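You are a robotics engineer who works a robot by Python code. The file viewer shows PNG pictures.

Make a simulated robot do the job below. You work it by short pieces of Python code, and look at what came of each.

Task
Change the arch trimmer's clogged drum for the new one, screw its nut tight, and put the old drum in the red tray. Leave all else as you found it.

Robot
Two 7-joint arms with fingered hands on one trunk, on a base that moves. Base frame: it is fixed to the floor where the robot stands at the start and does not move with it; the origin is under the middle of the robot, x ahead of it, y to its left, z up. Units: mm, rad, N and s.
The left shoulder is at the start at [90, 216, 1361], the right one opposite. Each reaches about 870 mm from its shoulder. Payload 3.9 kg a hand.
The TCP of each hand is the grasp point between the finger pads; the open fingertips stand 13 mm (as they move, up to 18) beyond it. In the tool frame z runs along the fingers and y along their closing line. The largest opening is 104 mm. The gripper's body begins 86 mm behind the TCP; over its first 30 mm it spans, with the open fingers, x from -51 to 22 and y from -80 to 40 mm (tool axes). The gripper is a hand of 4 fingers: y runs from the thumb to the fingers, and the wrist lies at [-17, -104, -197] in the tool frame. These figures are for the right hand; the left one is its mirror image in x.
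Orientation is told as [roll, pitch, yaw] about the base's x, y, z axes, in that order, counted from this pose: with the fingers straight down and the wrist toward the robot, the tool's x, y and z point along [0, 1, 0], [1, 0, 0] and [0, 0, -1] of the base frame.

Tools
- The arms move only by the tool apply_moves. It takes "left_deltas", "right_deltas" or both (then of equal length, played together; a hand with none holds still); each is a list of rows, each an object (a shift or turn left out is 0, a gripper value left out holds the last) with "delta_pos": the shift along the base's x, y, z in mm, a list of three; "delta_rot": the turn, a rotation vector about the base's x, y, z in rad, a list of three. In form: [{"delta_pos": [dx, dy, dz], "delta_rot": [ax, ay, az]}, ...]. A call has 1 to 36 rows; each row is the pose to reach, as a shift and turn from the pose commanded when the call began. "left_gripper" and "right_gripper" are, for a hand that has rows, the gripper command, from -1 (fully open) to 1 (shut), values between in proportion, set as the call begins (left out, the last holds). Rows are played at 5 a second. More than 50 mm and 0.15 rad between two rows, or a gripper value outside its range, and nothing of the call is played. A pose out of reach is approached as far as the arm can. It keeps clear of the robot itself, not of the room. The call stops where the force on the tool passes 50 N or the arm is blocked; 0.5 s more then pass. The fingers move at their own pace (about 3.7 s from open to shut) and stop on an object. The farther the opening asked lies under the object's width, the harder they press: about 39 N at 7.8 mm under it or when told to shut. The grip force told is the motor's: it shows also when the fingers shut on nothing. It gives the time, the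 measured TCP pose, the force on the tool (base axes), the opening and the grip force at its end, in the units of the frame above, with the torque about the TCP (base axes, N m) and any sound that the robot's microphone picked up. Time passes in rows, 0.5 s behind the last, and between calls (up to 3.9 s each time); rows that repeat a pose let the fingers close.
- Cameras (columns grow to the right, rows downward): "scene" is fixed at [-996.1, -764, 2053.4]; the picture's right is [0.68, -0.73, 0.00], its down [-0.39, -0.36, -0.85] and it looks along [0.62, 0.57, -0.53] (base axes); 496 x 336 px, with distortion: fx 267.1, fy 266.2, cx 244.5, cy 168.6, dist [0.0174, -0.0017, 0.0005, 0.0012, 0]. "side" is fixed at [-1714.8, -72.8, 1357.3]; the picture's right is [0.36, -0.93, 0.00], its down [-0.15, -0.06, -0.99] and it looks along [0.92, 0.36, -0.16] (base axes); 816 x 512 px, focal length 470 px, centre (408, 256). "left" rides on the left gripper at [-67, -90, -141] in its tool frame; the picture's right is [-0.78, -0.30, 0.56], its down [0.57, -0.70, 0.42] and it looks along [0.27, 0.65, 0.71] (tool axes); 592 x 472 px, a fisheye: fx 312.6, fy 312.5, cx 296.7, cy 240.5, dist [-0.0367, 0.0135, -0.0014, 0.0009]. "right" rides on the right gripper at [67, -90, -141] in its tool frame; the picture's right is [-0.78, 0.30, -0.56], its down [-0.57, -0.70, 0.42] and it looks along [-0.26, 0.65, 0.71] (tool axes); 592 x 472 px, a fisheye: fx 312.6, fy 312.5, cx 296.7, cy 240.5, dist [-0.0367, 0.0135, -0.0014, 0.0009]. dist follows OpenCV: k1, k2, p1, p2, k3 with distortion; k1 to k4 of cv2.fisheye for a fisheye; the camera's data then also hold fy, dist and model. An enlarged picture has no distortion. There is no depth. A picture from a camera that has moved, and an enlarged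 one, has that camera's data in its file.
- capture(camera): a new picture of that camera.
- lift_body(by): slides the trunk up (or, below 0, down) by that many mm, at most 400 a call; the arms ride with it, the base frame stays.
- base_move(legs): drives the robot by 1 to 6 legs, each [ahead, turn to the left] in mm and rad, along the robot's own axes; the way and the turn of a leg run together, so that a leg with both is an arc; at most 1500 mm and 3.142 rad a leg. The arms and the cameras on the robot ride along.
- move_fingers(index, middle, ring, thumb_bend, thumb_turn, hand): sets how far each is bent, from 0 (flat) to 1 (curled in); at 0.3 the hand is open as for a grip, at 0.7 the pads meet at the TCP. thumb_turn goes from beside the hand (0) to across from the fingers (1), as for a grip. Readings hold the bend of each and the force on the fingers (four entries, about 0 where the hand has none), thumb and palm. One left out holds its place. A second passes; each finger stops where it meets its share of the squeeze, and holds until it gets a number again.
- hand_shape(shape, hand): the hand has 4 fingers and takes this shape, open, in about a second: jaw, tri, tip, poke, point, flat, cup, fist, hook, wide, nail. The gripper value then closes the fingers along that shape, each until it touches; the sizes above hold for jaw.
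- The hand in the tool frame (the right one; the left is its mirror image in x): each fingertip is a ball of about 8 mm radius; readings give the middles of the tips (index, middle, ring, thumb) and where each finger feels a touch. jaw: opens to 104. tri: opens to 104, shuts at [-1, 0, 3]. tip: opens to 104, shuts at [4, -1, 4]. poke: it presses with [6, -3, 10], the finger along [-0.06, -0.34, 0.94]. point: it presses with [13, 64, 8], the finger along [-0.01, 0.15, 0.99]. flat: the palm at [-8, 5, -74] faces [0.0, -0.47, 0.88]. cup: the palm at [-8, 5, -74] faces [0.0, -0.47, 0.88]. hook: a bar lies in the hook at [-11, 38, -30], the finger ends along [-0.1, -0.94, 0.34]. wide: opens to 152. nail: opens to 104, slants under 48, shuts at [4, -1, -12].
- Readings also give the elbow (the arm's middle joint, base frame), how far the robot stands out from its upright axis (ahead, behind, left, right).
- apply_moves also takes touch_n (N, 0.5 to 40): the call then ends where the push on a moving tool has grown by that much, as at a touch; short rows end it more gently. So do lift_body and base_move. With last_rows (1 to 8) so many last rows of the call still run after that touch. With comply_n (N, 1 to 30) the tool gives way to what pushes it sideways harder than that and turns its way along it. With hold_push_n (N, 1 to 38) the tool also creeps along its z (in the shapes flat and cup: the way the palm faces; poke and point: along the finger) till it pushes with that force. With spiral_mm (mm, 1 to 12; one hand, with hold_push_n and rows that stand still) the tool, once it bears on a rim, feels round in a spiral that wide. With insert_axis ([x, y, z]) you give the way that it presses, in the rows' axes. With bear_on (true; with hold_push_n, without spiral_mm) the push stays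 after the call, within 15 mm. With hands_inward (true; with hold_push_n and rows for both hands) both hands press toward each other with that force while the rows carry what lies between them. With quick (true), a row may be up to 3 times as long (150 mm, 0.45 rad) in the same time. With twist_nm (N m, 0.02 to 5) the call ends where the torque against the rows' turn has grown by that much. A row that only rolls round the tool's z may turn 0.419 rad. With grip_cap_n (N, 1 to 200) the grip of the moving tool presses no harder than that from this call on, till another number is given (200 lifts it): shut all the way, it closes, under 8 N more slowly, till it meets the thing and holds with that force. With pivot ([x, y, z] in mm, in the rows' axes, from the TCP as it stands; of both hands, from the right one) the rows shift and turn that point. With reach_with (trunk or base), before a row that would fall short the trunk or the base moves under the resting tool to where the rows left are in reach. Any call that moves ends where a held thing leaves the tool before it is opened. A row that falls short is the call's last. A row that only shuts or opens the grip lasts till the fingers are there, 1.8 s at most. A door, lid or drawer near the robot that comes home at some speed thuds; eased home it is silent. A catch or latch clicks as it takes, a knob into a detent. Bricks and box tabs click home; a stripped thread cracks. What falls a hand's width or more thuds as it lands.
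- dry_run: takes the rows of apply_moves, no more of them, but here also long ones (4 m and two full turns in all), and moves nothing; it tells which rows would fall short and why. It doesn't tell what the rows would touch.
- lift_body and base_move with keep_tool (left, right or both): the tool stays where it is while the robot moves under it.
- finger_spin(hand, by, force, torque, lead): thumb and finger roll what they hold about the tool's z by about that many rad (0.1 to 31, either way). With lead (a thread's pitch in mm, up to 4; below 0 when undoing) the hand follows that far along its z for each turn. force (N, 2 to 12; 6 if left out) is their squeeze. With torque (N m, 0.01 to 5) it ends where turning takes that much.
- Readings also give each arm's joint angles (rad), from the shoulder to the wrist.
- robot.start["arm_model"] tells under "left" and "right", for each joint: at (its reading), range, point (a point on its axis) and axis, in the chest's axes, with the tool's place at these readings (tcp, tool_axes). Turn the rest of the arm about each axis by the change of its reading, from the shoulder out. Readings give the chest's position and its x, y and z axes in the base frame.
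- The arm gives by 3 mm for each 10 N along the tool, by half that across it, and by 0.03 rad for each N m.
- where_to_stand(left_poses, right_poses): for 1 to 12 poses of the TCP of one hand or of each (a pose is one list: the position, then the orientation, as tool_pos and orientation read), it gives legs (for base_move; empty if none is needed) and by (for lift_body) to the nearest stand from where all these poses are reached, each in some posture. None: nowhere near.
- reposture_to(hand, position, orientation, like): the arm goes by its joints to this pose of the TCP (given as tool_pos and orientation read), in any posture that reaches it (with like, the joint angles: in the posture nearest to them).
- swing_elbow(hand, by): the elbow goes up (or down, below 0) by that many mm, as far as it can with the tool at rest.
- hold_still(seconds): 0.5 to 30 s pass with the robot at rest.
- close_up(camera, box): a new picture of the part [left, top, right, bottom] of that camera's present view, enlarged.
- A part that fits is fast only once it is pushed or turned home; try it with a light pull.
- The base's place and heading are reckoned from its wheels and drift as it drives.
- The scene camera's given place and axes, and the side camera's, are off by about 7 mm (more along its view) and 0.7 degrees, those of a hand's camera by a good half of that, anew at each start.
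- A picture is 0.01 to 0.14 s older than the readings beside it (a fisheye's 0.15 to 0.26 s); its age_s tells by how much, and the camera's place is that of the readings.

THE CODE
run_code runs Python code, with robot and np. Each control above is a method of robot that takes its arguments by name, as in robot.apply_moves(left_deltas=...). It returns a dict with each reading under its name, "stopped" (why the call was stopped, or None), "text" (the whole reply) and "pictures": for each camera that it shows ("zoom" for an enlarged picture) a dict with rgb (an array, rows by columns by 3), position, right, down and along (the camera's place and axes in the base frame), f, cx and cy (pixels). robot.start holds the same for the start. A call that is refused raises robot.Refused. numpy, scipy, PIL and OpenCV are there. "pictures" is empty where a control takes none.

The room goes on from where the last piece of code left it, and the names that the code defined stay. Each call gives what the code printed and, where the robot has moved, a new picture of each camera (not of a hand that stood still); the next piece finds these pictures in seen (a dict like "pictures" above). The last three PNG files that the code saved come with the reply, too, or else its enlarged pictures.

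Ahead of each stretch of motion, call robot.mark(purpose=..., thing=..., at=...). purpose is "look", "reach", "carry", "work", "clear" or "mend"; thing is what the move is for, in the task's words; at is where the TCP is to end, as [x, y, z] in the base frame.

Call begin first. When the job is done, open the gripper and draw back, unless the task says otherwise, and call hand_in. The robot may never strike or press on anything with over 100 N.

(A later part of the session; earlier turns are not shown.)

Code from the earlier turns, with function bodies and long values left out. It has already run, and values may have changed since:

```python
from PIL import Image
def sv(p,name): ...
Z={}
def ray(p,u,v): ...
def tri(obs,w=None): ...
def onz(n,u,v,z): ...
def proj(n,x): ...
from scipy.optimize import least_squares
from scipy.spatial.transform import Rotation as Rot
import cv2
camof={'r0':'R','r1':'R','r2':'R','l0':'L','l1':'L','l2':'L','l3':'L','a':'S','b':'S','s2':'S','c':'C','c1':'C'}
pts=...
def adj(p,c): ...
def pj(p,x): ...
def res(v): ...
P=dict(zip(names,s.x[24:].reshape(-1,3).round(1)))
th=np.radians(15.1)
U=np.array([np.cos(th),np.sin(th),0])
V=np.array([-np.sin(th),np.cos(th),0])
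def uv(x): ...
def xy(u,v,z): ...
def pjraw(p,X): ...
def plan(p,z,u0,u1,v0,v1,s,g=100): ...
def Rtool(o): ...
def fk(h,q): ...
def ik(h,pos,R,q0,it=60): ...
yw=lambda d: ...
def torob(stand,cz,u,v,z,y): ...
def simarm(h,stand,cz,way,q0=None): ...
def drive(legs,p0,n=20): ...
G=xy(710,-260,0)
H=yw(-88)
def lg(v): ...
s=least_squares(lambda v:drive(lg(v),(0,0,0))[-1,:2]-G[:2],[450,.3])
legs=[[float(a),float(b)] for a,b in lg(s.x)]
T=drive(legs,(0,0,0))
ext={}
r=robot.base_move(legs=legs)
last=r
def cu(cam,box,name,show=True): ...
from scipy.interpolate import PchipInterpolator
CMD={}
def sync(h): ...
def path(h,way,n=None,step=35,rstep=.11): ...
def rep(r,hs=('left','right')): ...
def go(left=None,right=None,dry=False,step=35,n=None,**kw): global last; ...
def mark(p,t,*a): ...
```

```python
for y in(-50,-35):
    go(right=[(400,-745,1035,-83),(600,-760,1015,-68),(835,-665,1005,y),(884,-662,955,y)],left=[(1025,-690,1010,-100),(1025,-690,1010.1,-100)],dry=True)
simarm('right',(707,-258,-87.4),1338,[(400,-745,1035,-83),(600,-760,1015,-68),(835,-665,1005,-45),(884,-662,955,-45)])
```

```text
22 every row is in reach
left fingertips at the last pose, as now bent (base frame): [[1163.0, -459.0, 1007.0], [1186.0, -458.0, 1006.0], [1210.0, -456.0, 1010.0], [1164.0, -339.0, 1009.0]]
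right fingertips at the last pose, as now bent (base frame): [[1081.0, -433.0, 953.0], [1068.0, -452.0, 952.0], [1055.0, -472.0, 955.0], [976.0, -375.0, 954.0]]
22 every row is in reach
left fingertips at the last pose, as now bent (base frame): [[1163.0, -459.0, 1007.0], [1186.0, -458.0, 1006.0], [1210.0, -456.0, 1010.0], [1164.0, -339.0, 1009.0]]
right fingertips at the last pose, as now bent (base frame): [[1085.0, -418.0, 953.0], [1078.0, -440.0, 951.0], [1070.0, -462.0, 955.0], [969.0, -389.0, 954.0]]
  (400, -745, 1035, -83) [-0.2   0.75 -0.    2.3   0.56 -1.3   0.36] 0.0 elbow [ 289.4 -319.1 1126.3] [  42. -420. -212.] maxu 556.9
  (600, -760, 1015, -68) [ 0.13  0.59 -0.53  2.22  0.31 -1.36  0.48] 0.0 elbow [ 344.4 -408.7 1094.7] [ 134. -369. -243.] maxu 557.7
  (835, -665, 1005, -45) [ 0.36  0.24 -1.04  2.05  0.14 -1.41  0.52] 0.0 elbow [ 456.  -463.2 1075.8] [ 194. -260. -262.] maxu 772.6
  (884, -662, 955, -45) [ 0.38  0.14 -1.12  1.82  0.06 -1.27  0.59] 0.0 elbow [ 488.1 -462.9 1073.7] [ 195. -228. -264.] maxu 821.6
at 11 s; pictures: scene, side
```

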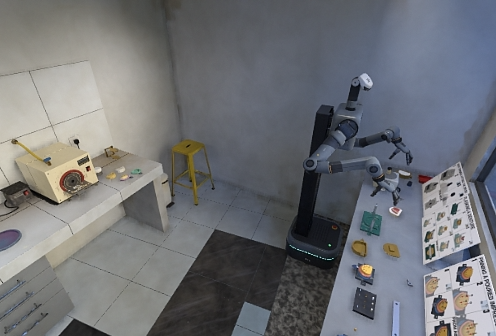

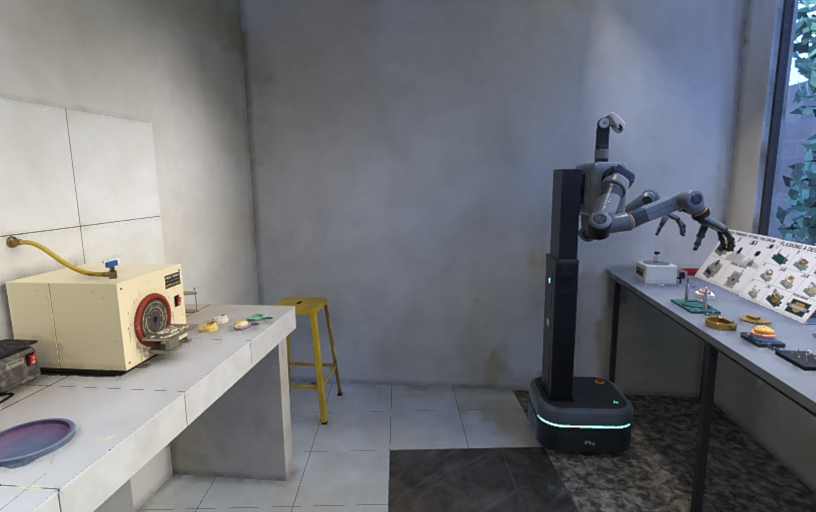

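```python
gw=lambda w: 1-2*w/104
mark('reach','nut',830,-672,1003)
last=robot.hand_shape(shape='tip',hand='right');rep(last,['right'])
go(right=[(400,-745,1035,-83),(600,-760,1015,-68),(830,-672,1003,-47)],left=[(1025,-690,1010,-100)],right_gripper=gw(56));print(last['stands out'])
```

```text
t 11.8 stopped: None
right [ 309.2 -636.4 1063.9] [-0.001, 0.0] -87.5 F [0.0, -0.2, -0.2] T [0.0, -0.05, 0.0] w 98.2 gf 0.1 [0.0, 0.0, 0.0, 0.1, 0.0, 0.0] 
   tips [[11.7, 57.4, 2.9], [-10.4, -3.1, -43.7], [-30.7, -6.5, -47.9], [-0.5, -60.3, 0.6]] elbow [ 306.  -199.3 1152.9] q [-0.625, 0.651, 0.459, 2.508, 0.808, -1.288, 0.148]
{} [750.1, -65.1, 1338.6]
t 16.3 stopped: None
left [1024.8 -690.6 1009.4] [0.001, -0.002] -100.2 F [-0.3, -0.1, -0.2] T [0.04, 0.0, 0.03] w 103.9 gf 0.1 [0.0, 0.0, 0.1, 0.0, 0.0, 0.1] 
   tips [[-11.9, 58.5, 2.6], [11.1, 60.4, 3.6], [35.5, 61.1, 0.6], [0.2, -59.8, 1.9]] elbow [1041.  -269.8 1072.9] q [-0.244, 0.389, 0.021, 2.339, 0.445, -1.405, -0.002]
right [ 829.3 -672.2 1003.7] [0.002, -0.002] -47.2 F [-0.2, -0.3, 0.6] T [0.01, -0.01, 0.03] w 58.8 gf 0.1 [0.1, 0.0, 0.1, 0.0, 0.1, 0.0] 
   tips [[10.3, 34.6, 5.1], [-11.0, -4.0, -44.7], [-30.5, -7.2, -54.4], [0.6, -36.6, 2.9]] elbow [ 455.4 -461.8 1075.2] q [0.353, 0.244, -1.021, 2.044, 0.12, -1.407, 0.539]
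{"left joints allow a turn about the tool's z of": [3.84, -1.745], "right joints allow a turn about the tool's z of": [0.873, -4.014]} [751.4, -64.4, 1338.7]
[526.0, 240.0, 399.0, 331.0]
at 16 s; pictures: scene, right, left, side
```

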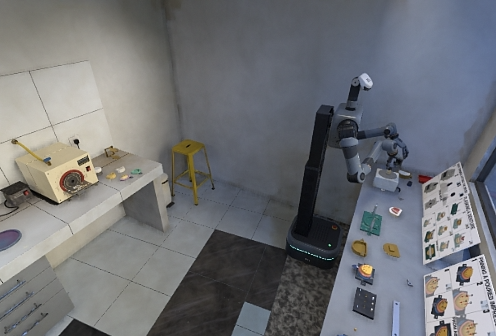

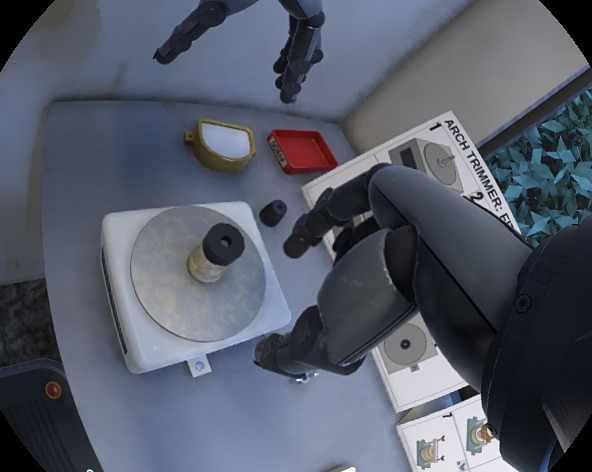

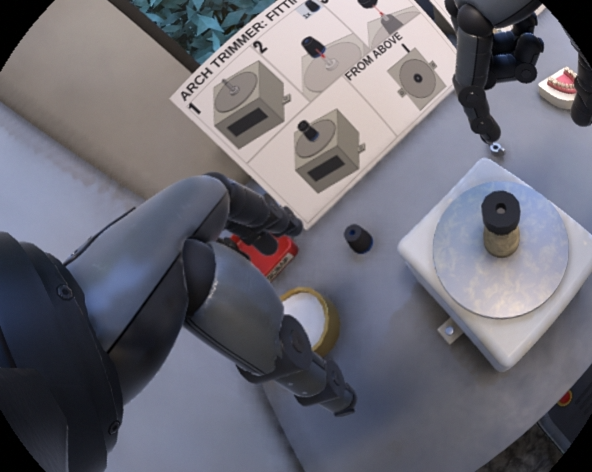

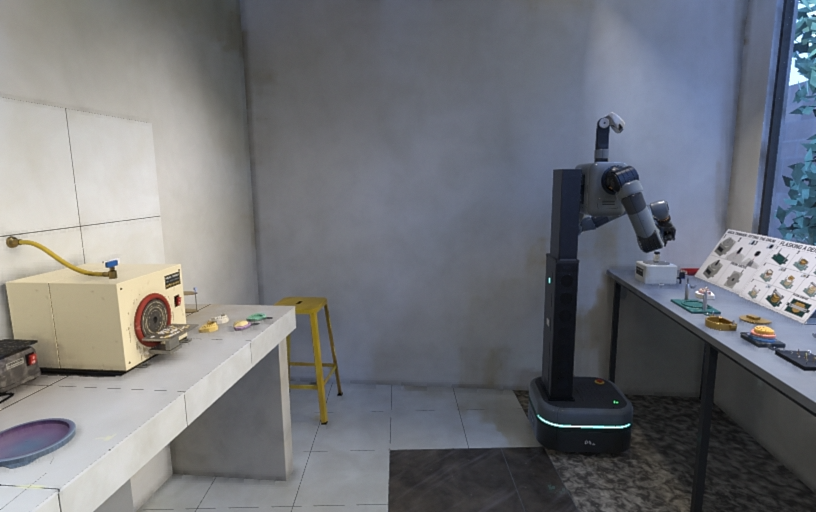

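```python
B_raw={k:dict(v) for k,v in seen.items()}
cu('right',[180,190,320,300],'B_r1')
cu('left',[465,175,540,265],'B_l1')
cu('left',[290,200,385,275],'B_l2')
```

```text
at 16 s; pictures: B_r1.png, B_l1.png, B_l2.png
```

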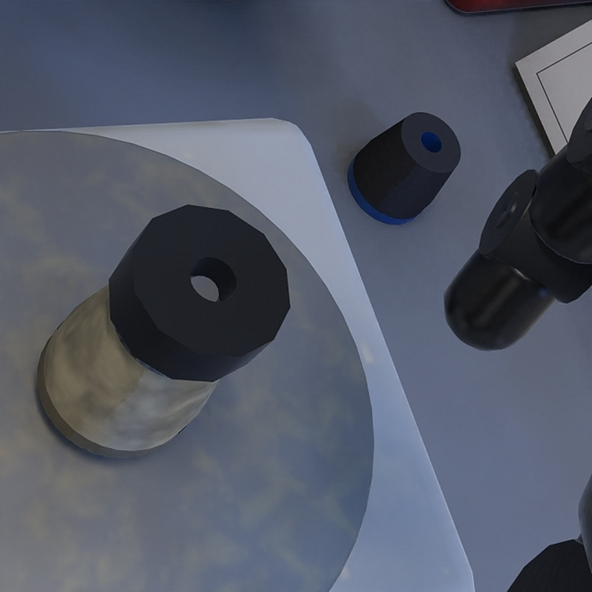

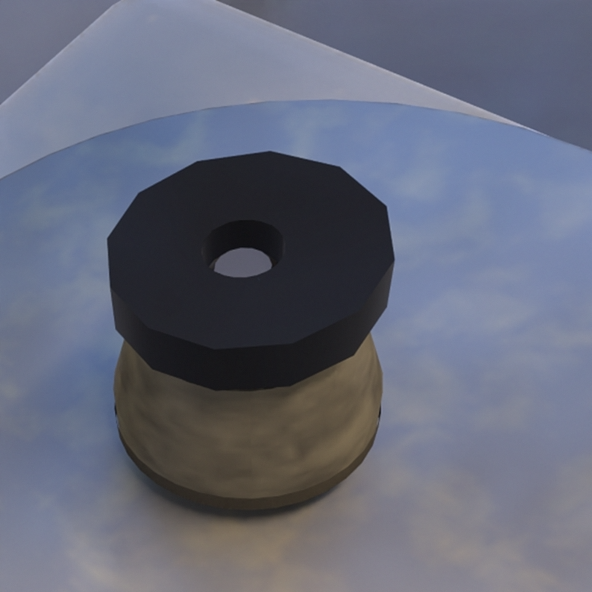

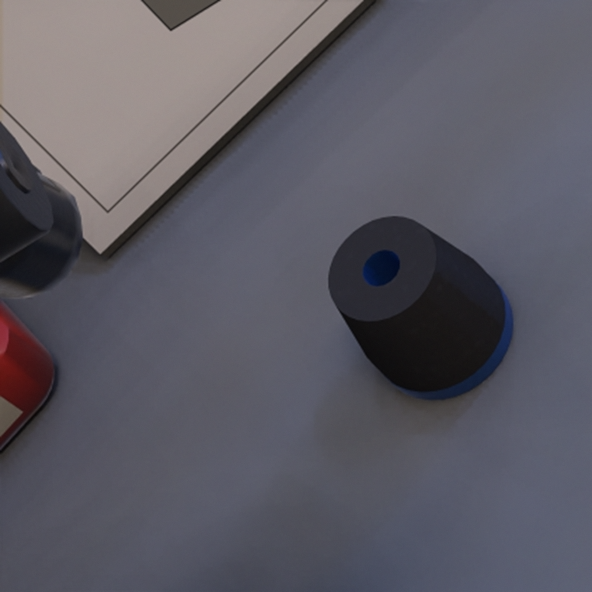

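```python
cu('right',[180,320,330,400],'B_r2')
cu('right',[255,115,350,205],'B_r3')
cu('left',[455,95,530,170],'B_l3')
```

```text
at 16 s; pictures: B_r2.png, B_r3.png, B_l3.png
```

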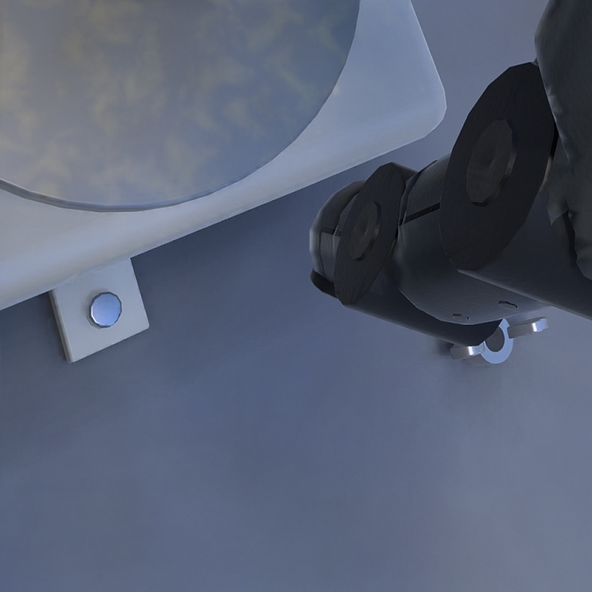

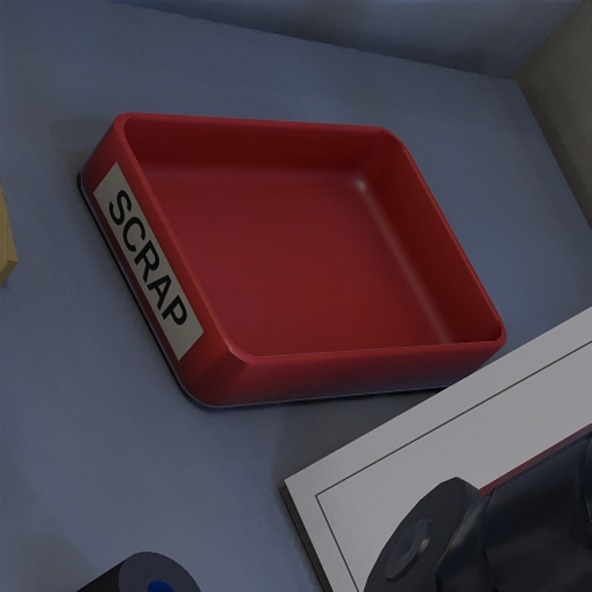

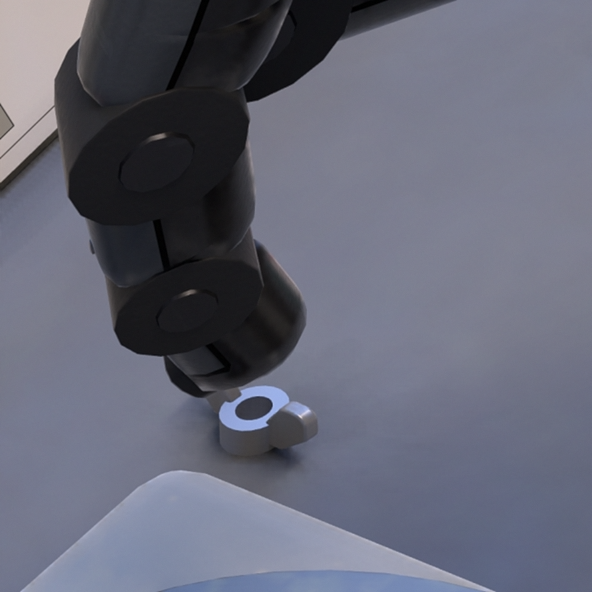

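```python
cu('right',[415,90,490,165],'B_r4')
cu('left',[145,65,220,140],'B_l4')
cu('side',[635,235,685,275],'B_s')
```

```text
at 16 s; pictures: B_r4.png, B_l4.png, B_s.png
```

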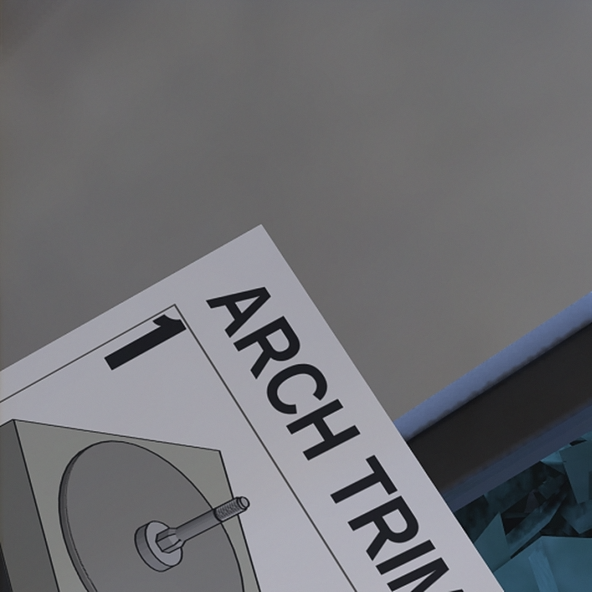

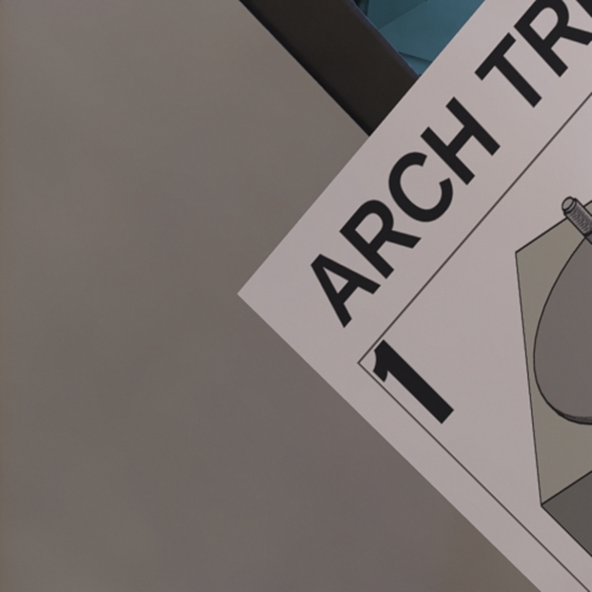

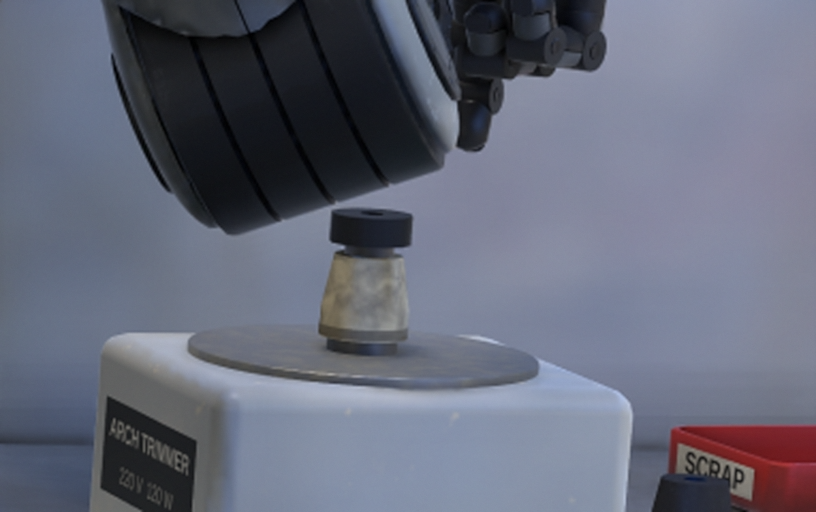

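```python
def crop(n,box,out,s=3,g=1.0):
    im=Z[n]['rgb'][box[1]:box[3],box[0]:box[2]].astype(float)
    im=(255*(im/255)**(1/g)).astype('u1')
    Image.fromarray(cv2.resize(im,None,fx=s,fy=s,interpolation=cv2.INTER_CUBIC)).save(out)
cu('right',[430,147,460,173],'k1')
cu('left',[300,35,350,80],'k2')
cu('left',[218,72,245,100],'k3')
```

```text
at 16 s; pictures: k1.png, k2.png, k3.png
```

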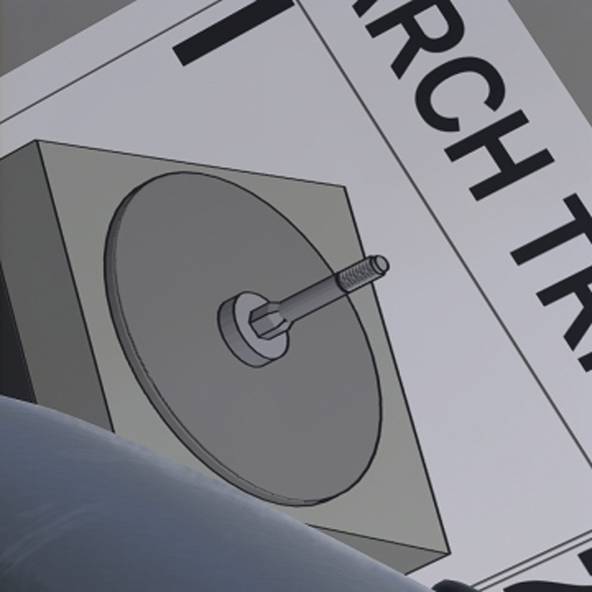

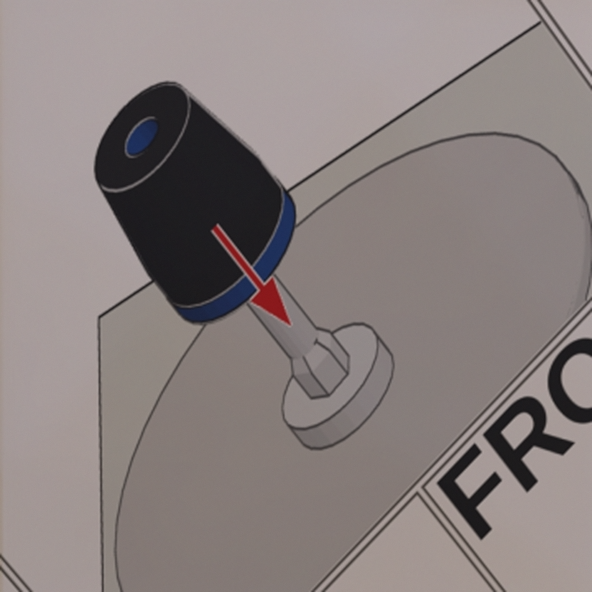

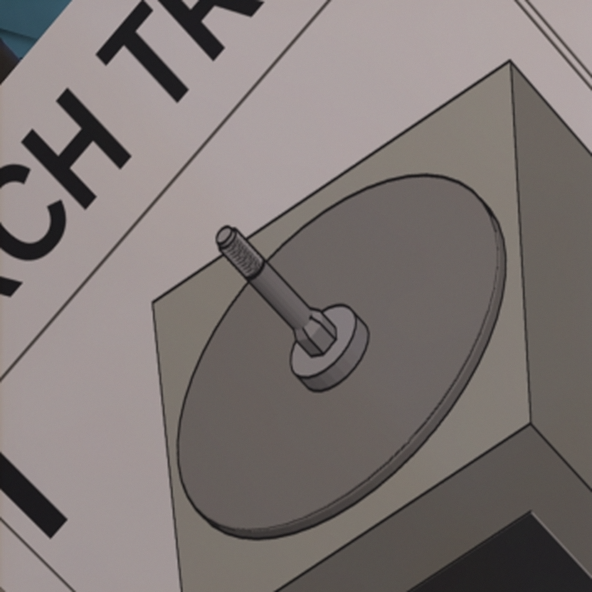

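```python
pts['nut']+= [('B_r1',213,279),('B_l1',244,248),('B_s',372,212)]
pts['new']+= [('B_r1',431,141.5),('B_l2',381,268.5)]
pts['bolt']+=[('A_l1',296,436),('B_r2',106,310)]
pts['cardBL']+=[('B_r1',515,64),('B_r3',284,481),('B_l2',100,254)]
pts['wing']+=[('A_l1',184,84),('A_r1',236,311),('B_r2',495,340),('B_l3',254,408)]
pts['cardTL']+=[('B_r4',261,224),('B_l4',237,294)]
pts['cardTR']+=[('A_l2',167,30)]
pts['cardBR']+=[('A_l2',534,522),('A_r1',538,381)]
pts['inBL']=[('B_r3',315,496),('B_l2',107,212)]
pts['inTL']=[('B_r4',175,305),('B_l4',358,363)]
pts['inBR']=[('A_l2',515,523),('A_r1',534,369)]
pts['tab1']=[('A_l1',349,452),('B_r2',73,362)]
pts['tab2']=[('A_l1',294,391),('B_r2',149,327)]
pts['sp']=[('k1',381,265),('k3',226,236)]
pts.pop('trayA');pts.pop('corner')
for im,c in camof.items():
    Z[im]['cam']={'R':'right','L':'left','S':'side','C':'scene'}[c]
    if c in'RL':
        h=Z[im]['cam'];Z[im]['tp']=np.array(robot.start[h+'_tool_pos']);Z[im]['to']=np.array(robot.start[h+'_orientation'])
CI={'right':0,'left':1,'side':2,'scene':3}
def cal(im,C=None,D=None):
    p=Z[im] if isinstance(im,str) else im
    C=CC if C is None else C; c=C[CI[p['cam']]]
    if 'to' in p:
        Rt=Rtool(p['to']);c=np.r_[Rt@c[:3],Rt@c[3:]]
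    q=adj(p,c)
    if isinstance(im,str) and im in camof and 'to' in p:
        D=DD if D is None else D;q=adj(q,D)
    return q
known=[]
def BA():
    global CC,DD,P
    names=list(pts)
    def res(v,pr=False):
        C=v[:24].reshape(4,6);D=v[24:30];X=v[30:].reshape(-1,3);o=[];cache={}
        def g(im):
            if im not in cache:cache[im]=cal(im,C,D)
            return cache[im]
        for i,n in enumerate(names):
            for im,u,vv in pts[n]:
                oo,d=ray(g(im),u,vv);e=np.cross(X[i]-oo,d);dist=np.linalg.norm(X[i]-oo)
                o+=list(e/np.hypot(.3,dist*.0012))
                if pr:print(n,im,round(np.linalg.norm(e),1),end='; ')
        for x,im,u,vv in known:
            oo,d=ray(g(im),u,vv);e=np.cross(x-oo,d);o+=list(e/.6)
            if pr:print('known',im,e.round(1))
        for i,s in enumerate([.55,.55,1.3,1.3]):o+=list(C[i,:3]/(5*s))+list(C[i,3:]/(0.008*s))
        o+=list(D/[6,6,1,.001,.001,.006])
        return o
    v0=np.r_[np.zeros(30),np.concatenate([tri(pts[n])[0] for n in names])]
    s=least_squares(res,v0,x_scale=np.r_[np.tile([1,1,1,.001,.001,.001],5),np.ones(len(v0)-30)])
    CC=s.x[:24].reshape(4,6);DD=s.x[24:30];P=dict(zip(names,s.x[30:].reshape(-1,3)));res(s.x,True)
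    sd=np.sqrt(np.diag(np.linalg.inv(s.jac.T@s.jac)))
    np.set_printoptions(suppress=True)
    print('\n',CC.round(4),DD.round(4),s.cost,sd[30:36].round(1));print({k:uv(v) for k,v in P.items()})
BA()
def tipw(p,i): return p['tp']+Rtool(p['to'])@p['tips'][i]
def draw(im,out,circles=(),balls=(),g=1.6):
    p=cal(im);a=(255*(p['rgb']/255.)**(1/g)).astype('u1').copy();t=np.linspace(0,2*np.pi,40)
    def dot(x,col):
        q=pj(p,x)
        if np.abs(q).max()<1e4:cv2.circle(a,(int(round(q[0])),int(round(q[1]))),1,col,-1)
    for c,r_ in circles:
        dot(c,(255,0,0))
        for x in t:dot(np.array(c)+r_*np.array([np.cos(x),np.sin(x),0]),(255,0,0))
    for c,r_ in balls:
        d=c-p['position'];d/=np.linalg.norm(d);e1=np.cross(d,[0,0,1]);e1/=np.linalg.norm(e1);e2=np.cross(d,e1);dot(c,(0,255,0))
        for x in t:dot(c+r_*(e1*np.cos(x)+e2*np.sin(x)),(0,255,0))
    Image.fromarray(a).save(out)
dz=lambda z:np.array([0,0,z])
N=P['nut'];ND=P['new']
cs=[(N,14),(N-dz(12),14),(N-dz(16),12),(N-dz(46),16),(ND,12),(ND-dz(30),16)]
bs=[(tipw(Z['B_r1'],i),8) for i in(0,3)]
draw('B_r1','o1.png',cs,bs);draw('B_l1','o2.png',cs);draw('B_l3','o3.png',cs,bs)
```

```text
nut r1 0.5; nut l1 0.1; nut b 0.2; nut c1 1.3; nut B_r1 0.2; nut B_l1 0.1; nut B_s 0.6; new r0 0.9; new l1 0.5; new b 0.5; new c1 1.2; new B_r1 0.3; new B_l2 0.2; bolt r0 0.7; bolt l0 0.3; bolt b 0.2; bolt c1 1.1; bolt A_l1 0.3; bolt B_r2 0.4; cardBL r0 0.3; cardBL l0 0.5; cardBL b 0.7; cardBL c1 0.9; cardBL B_r1 0.4; cardBL B_r3 0.4; cardBL B_l2 0.4; wing l0 1.3; wing b 0.1; wing c1 0.8; wing A_l1 0.6; wing A_r1 0.5; wing B_r2 0.3; wing B_l3 1.0; cardTL r2 0.3; cardTL s2 1.5; cardTL c 2.8; cardTL B_r4 0.2; cardTL B_l4 0.1; cardTR r2 0.3; cardTR s2 1.7; cardTR c 1.3; cardTR A_l2 0.1; cardBR l2 0.6; cardBR a 1.3; cardBR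 c 3.6; cardBR A_l2 0.6; cardBR A_r1 0.6; inBL B_r3 0.4; inBL B_l2 0.4; inTL B_r4 0.0; inTL B_l4 0.0; inBR A_l2 0.4; inBR A_r1 0.5; tab1 A_l1 0.2; tab1 B_r2 0.2; tab2 A_l1 0.2; tab2 B_r2 0.1; sp k1 0.1; sp k3 0.0; 
 [[-0.3095 -5.391   0.3052  0.0053  0.      0.0066]
 [ 1.1276  0.0096 -0.8522 -0.0037 -0.0034  0.0031]
 [-0.1837  0.127  -1.5992  0.0057  0.0089 -0.0022]
 [-0.9424 -0.5102 -1.4307 -0.0111  0.0016  0.0013]] [-0.297  -0.439  -0.1659  0.0001  0.0002  0.0049] 15.326569930655792 [1.5 1.3 2.1 1.7 1.5 2.3]
{'nut': array([ 885. , -665.1,  955.5]), 'new': array([ 972.7, -839.7,  829.6]), 'bolt': array([ 803.4, -664.4,  801.6]), 'cardBL': array([1021.7, -928.4,  800.8]), 'wing': array([ 740.9, -786.4,  805.5]), 'cardTL': array([ 1022.5, -1079.5,  1060.8]), 'cardTR': array([  601.4, -1078.5,  1060.3]), 'cardBR': array([ 602. , -926.7,  800.9]), 'inBL': array([1012.5, -930.8,  807.7]), 'inTL': array([ 1013.1, -1063.5,  1034.4]), 'inBR': array([ 610.1, -930.5,  806.5]), 'tab1': array([ 794. , -651.4,  804.3]), 'tab2': array([ 793.8, -675.2,  801.6]), 'sp': array([  946.3, -1057.1,  1023.7])}
at 16 s; pictures: o1.png, o2.png, o3.png
```

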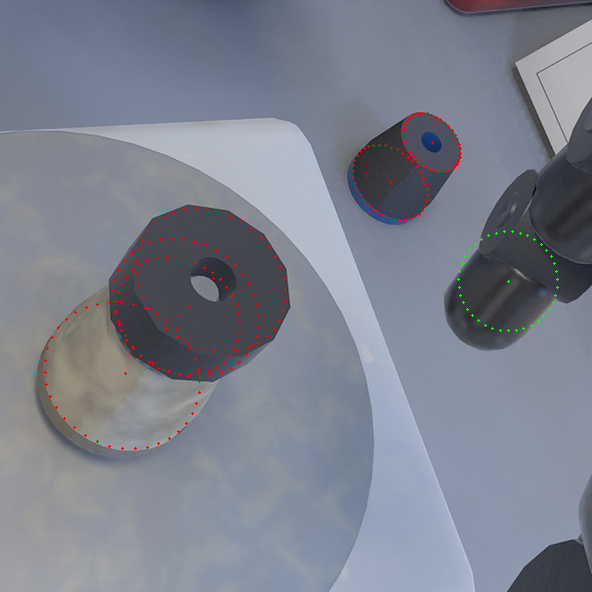

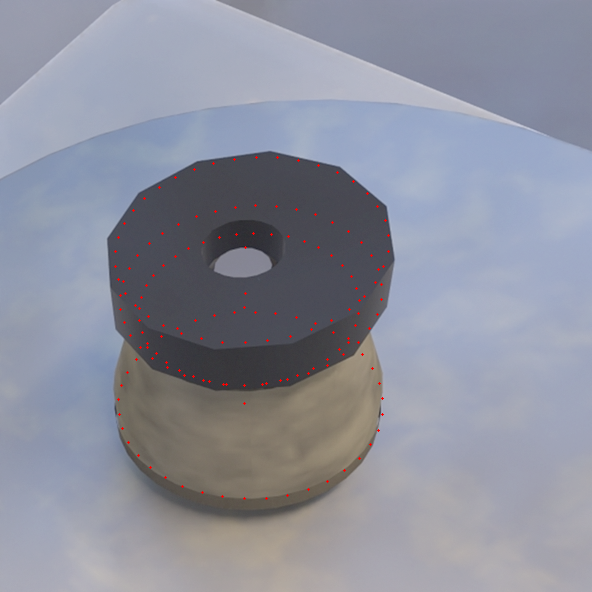

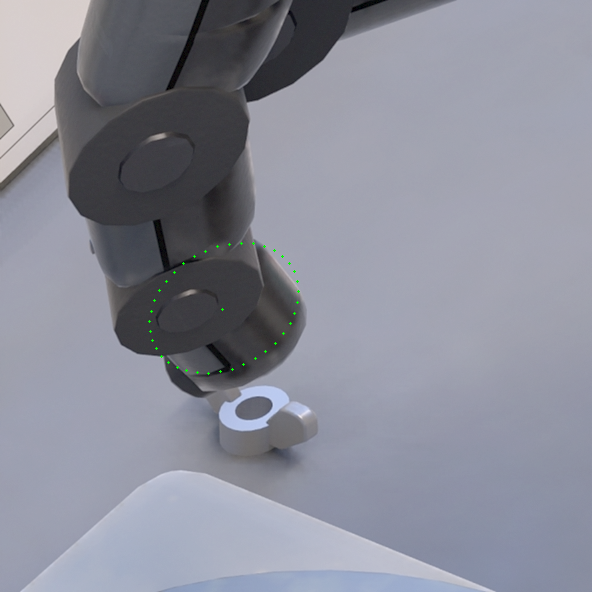

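```python
def ctri(obs):
    for im,_,_ in obs: Z[im+'_']=cal(im)
    return tri([(im+'_',u,v) for im,u,v in obs])
def conz(im,u,v,z):
    Z[im+'_']=cal(im);return onz(im+'_',u,v,z)
def intool(h,x,r=None):
    r=r or last;return (Rtool(r[h+'_orientation']).T@(np.array(x)-r[h+'_tool_pos'])).round(1)
x,e=ctri([('B_r1',494,301),('B_l3',231,324)]);print(intool('right',x),e)
cu('right',[140,20,215,85],'B_r5',False);cu('right',[260,55,325,115],'B_r6',False)
bl=[(tipw(Z['B_l1'],i),8) for i in range(4)]
draw('B_r2','o1.png',cs,bs,2);draw('B_r5','o2.png',cs,bl,2);draw('B_r6','o3.png',cs,bl,2)
```

```text
[ 9.2 33.5  9.6] [0.2, 0.2]
at 16 s; pictures: o1.png, o2.png, o3.png
```

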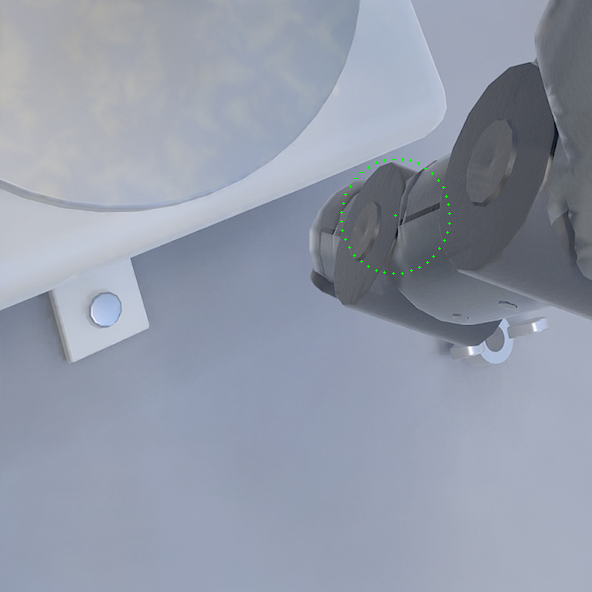

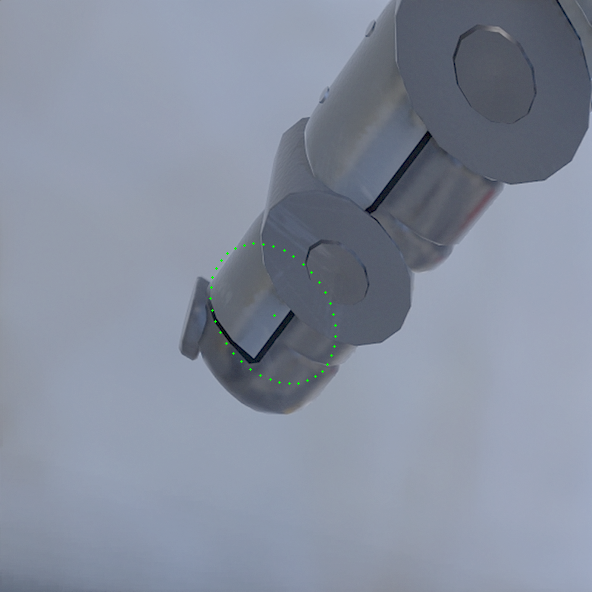

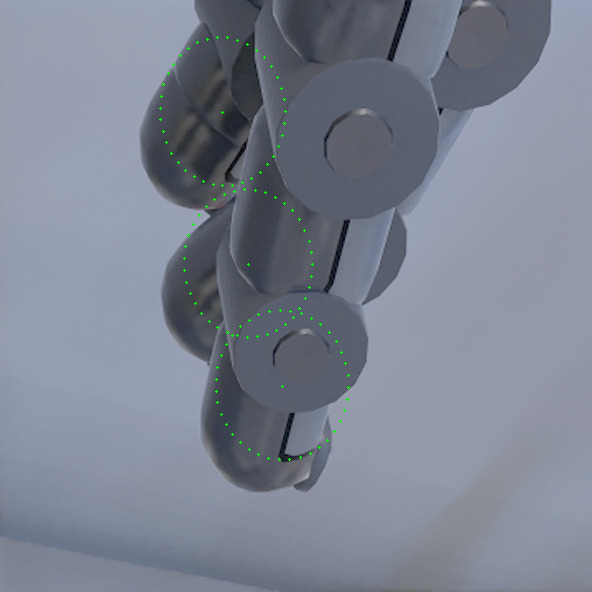

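```python
def tcp_for(c,off,yaw):
    return tuple(uv(np.array(c)-Rtool([0,0,yw(yaw)])@np.array(off)))+(yaw,)
YR=-47
g=tcp_for(N,[4.5,-0.8,1.5],YR);print(g)
mark('reach','nut',*g[:3])
go(right=[(g[0]-3,g[1],988,YR),g],step=16,right_gripper=gw(40))
cu('right',[220,225,340,345],'C_r',False);cu('left',[455,160,550,265],'C_l',False)
bs=[(tipw(Z['C_r'],i),8) for i in(0,3)]
draw('C_r','o1.png',cs[:2],bs);draw('C_l','o2.png',cs[:2],bs);cu('side',[635,235,685,275],'C_s');print(intool('right',N))
```

```text
(np.float64(882.3), np.float64(-668.8), np.float64(957.0), -47)
t 18.0 stopped: None
right [ 884.1 -668.4  957.2] [0.004, -0.004] -47.4 F [0.4, 0.1, 0.2] T [0.02, 0.0, 0.0] w 40.0 gf 0.1 [0.1, 0.0, 0.1, 0.1, 0.0, 0.1] 
   tips [[8.6, 26.9, 4.0], [-11.0, -4.0, -44.7], [-30.5, -7.2, -54.4], [-0.5, -28.9, 2.1]] elbow [ 479.3 -489.3 1088.3] q [0.485, 0.202, -1.182, 1.826, 0.11, -1.265, 0.723]
{"right joints allow a turn about the tool's z of": [0.698, -2.793]} [751.0, -64.6, 1338.6]
[ 2.9 -1.8  1.7]
at 18 s; pictures: scene, right, side, o1.png, o2.png, C_s.png
```

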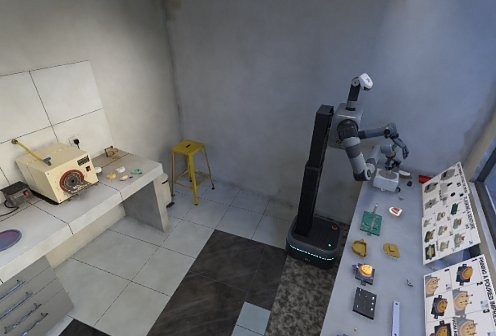

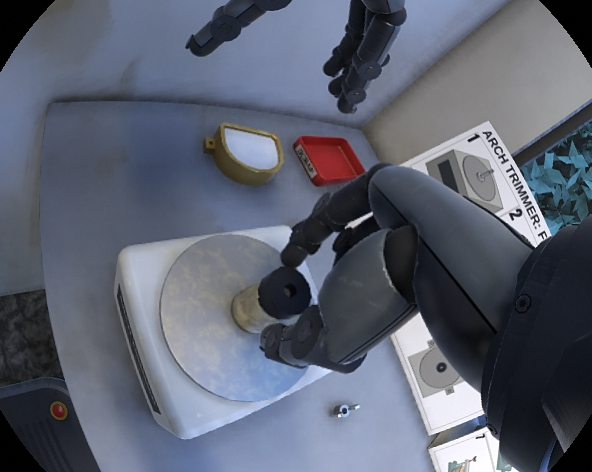

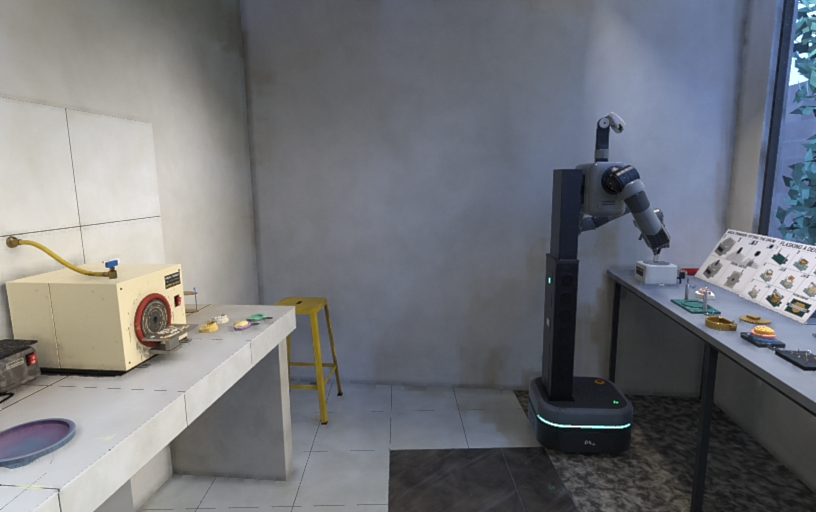

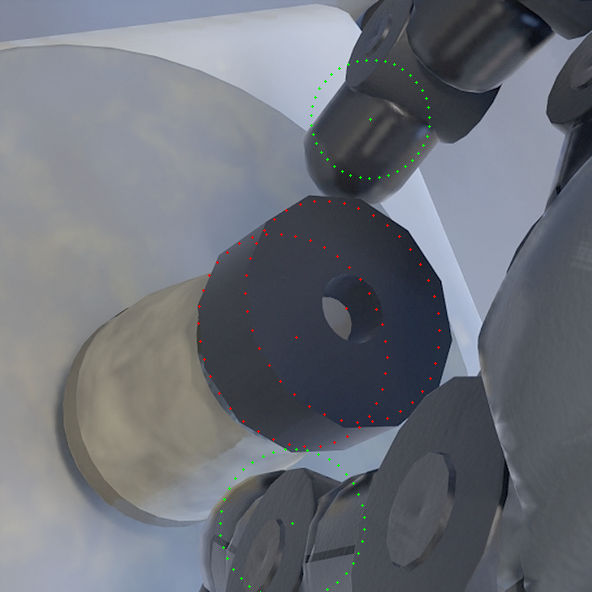

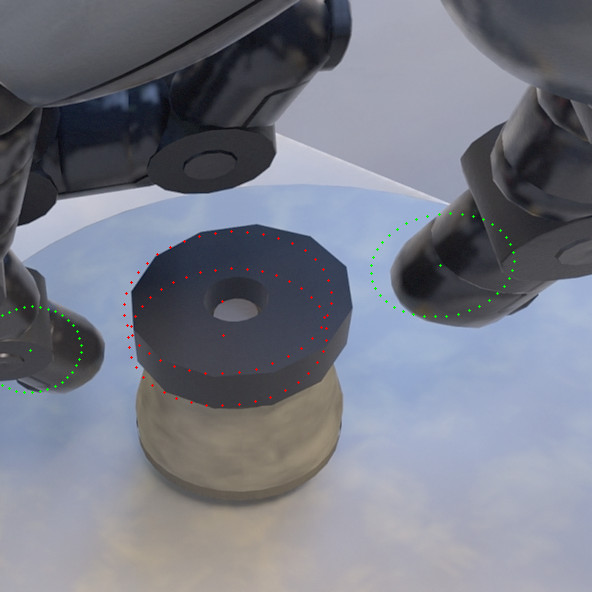

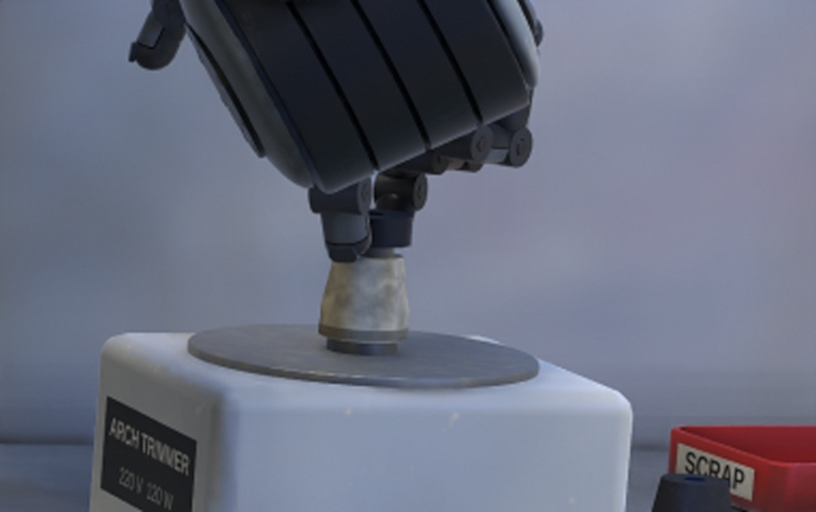

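```python
x,e=ctri([('C_r',353,309),('C_l',237,299)]);t_=intool('right',x);print(uv(x),e,t_)
def nudge(h,d):
    p,R_=CMD[h];q=p+np.array(d);return (q@U,q@V,q[2],R_)
d=Rtool(last['right_orientation'])@np.r_[(t_[:2]-[3.8,-1.0])*.9,0];print(d)
go(right=[nudge('right',d)],n=2,right_gripper=gw(33))
print(intool('right',x))
pre=last
mark('work','nut',*(uv(CMD['right'][0])+[0,0,1]))
r=robot.finger_spin(hand='right',by=-6.28,force=10,lead=-1.25);last=r;rep(r,['right'])
cu('right',[220,225,340,345],'D_r');cu('left',[455,160,550,265],'D_l');cu('side',[635,235,685,275],'D_s')
```

```text
[ 884.6 -663.2  958.3] [0.6, 0.6] [ 3.8 -3.5 -1.1]
[-1.9027147   1.20087292 -0.00899998]
t 18.9 stopped: None
right [ 879.7 -668.3  957.9] [0.003, -0.002] -47.2 F [0.0, -0.4, 1.0] T [-0.05, -0.02, -0.01] w 31.8 gf 0.1 [0.3, 0.0, 0.0, 0.0, 0.1, 0.1] 
   tips [[8.3, 24.2, 3.3], [-11.0, -4.1, -45.8], [-30.5, -7.2, -54.4], [-0.5, -26.8, 3.0]] elbow [ 474.  -491.2 1085.7] q [0.48, 0.209, -1.182, 1.838, 0.108, -1.269, 0.723]
{'right_touch': [[6.1, 17.4, 3.7], None, None, None], "right joints allow a turn about the tool's z of": [0.698, -2.793]} [750.9, -64.5, 1338.6]
[ 7.1 -0.4 -0.4]
t 59.0 stopped: None
right [ 885.5 -667.8  959.8] [-0.011, 0.002] 12.2 F [-0.3, -0.6, 0.1] T [0.0, 0.01, -0.03] w 34.1 gf 0.0 [0.0, 0.0, 0.0, 0.0, 0.0, 0.1] 
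   tips [[8.3, 24.2, 3.3], [-11.2, -3.6, -47.1], [-30.3, -6.4, -54.8], [-0.3, -25.8, 3.0]] elbow [ 455.6 -591.3 1177.7] q [0.894, 0.384, -1.23, 1.744, 1.164, -0.979, -0.367]
{'left_mean force': [-0.07, -0.03, -0.02], 'right_mean force': [-0.22, 0.07, -0.31], 'fingers rolled': -6.283, 'strokes': 5} [751.9, -64.3, 1338.1]
at 59 s; pictures: scene, right, side, D_r.png, D_l.png, D_s.png
```

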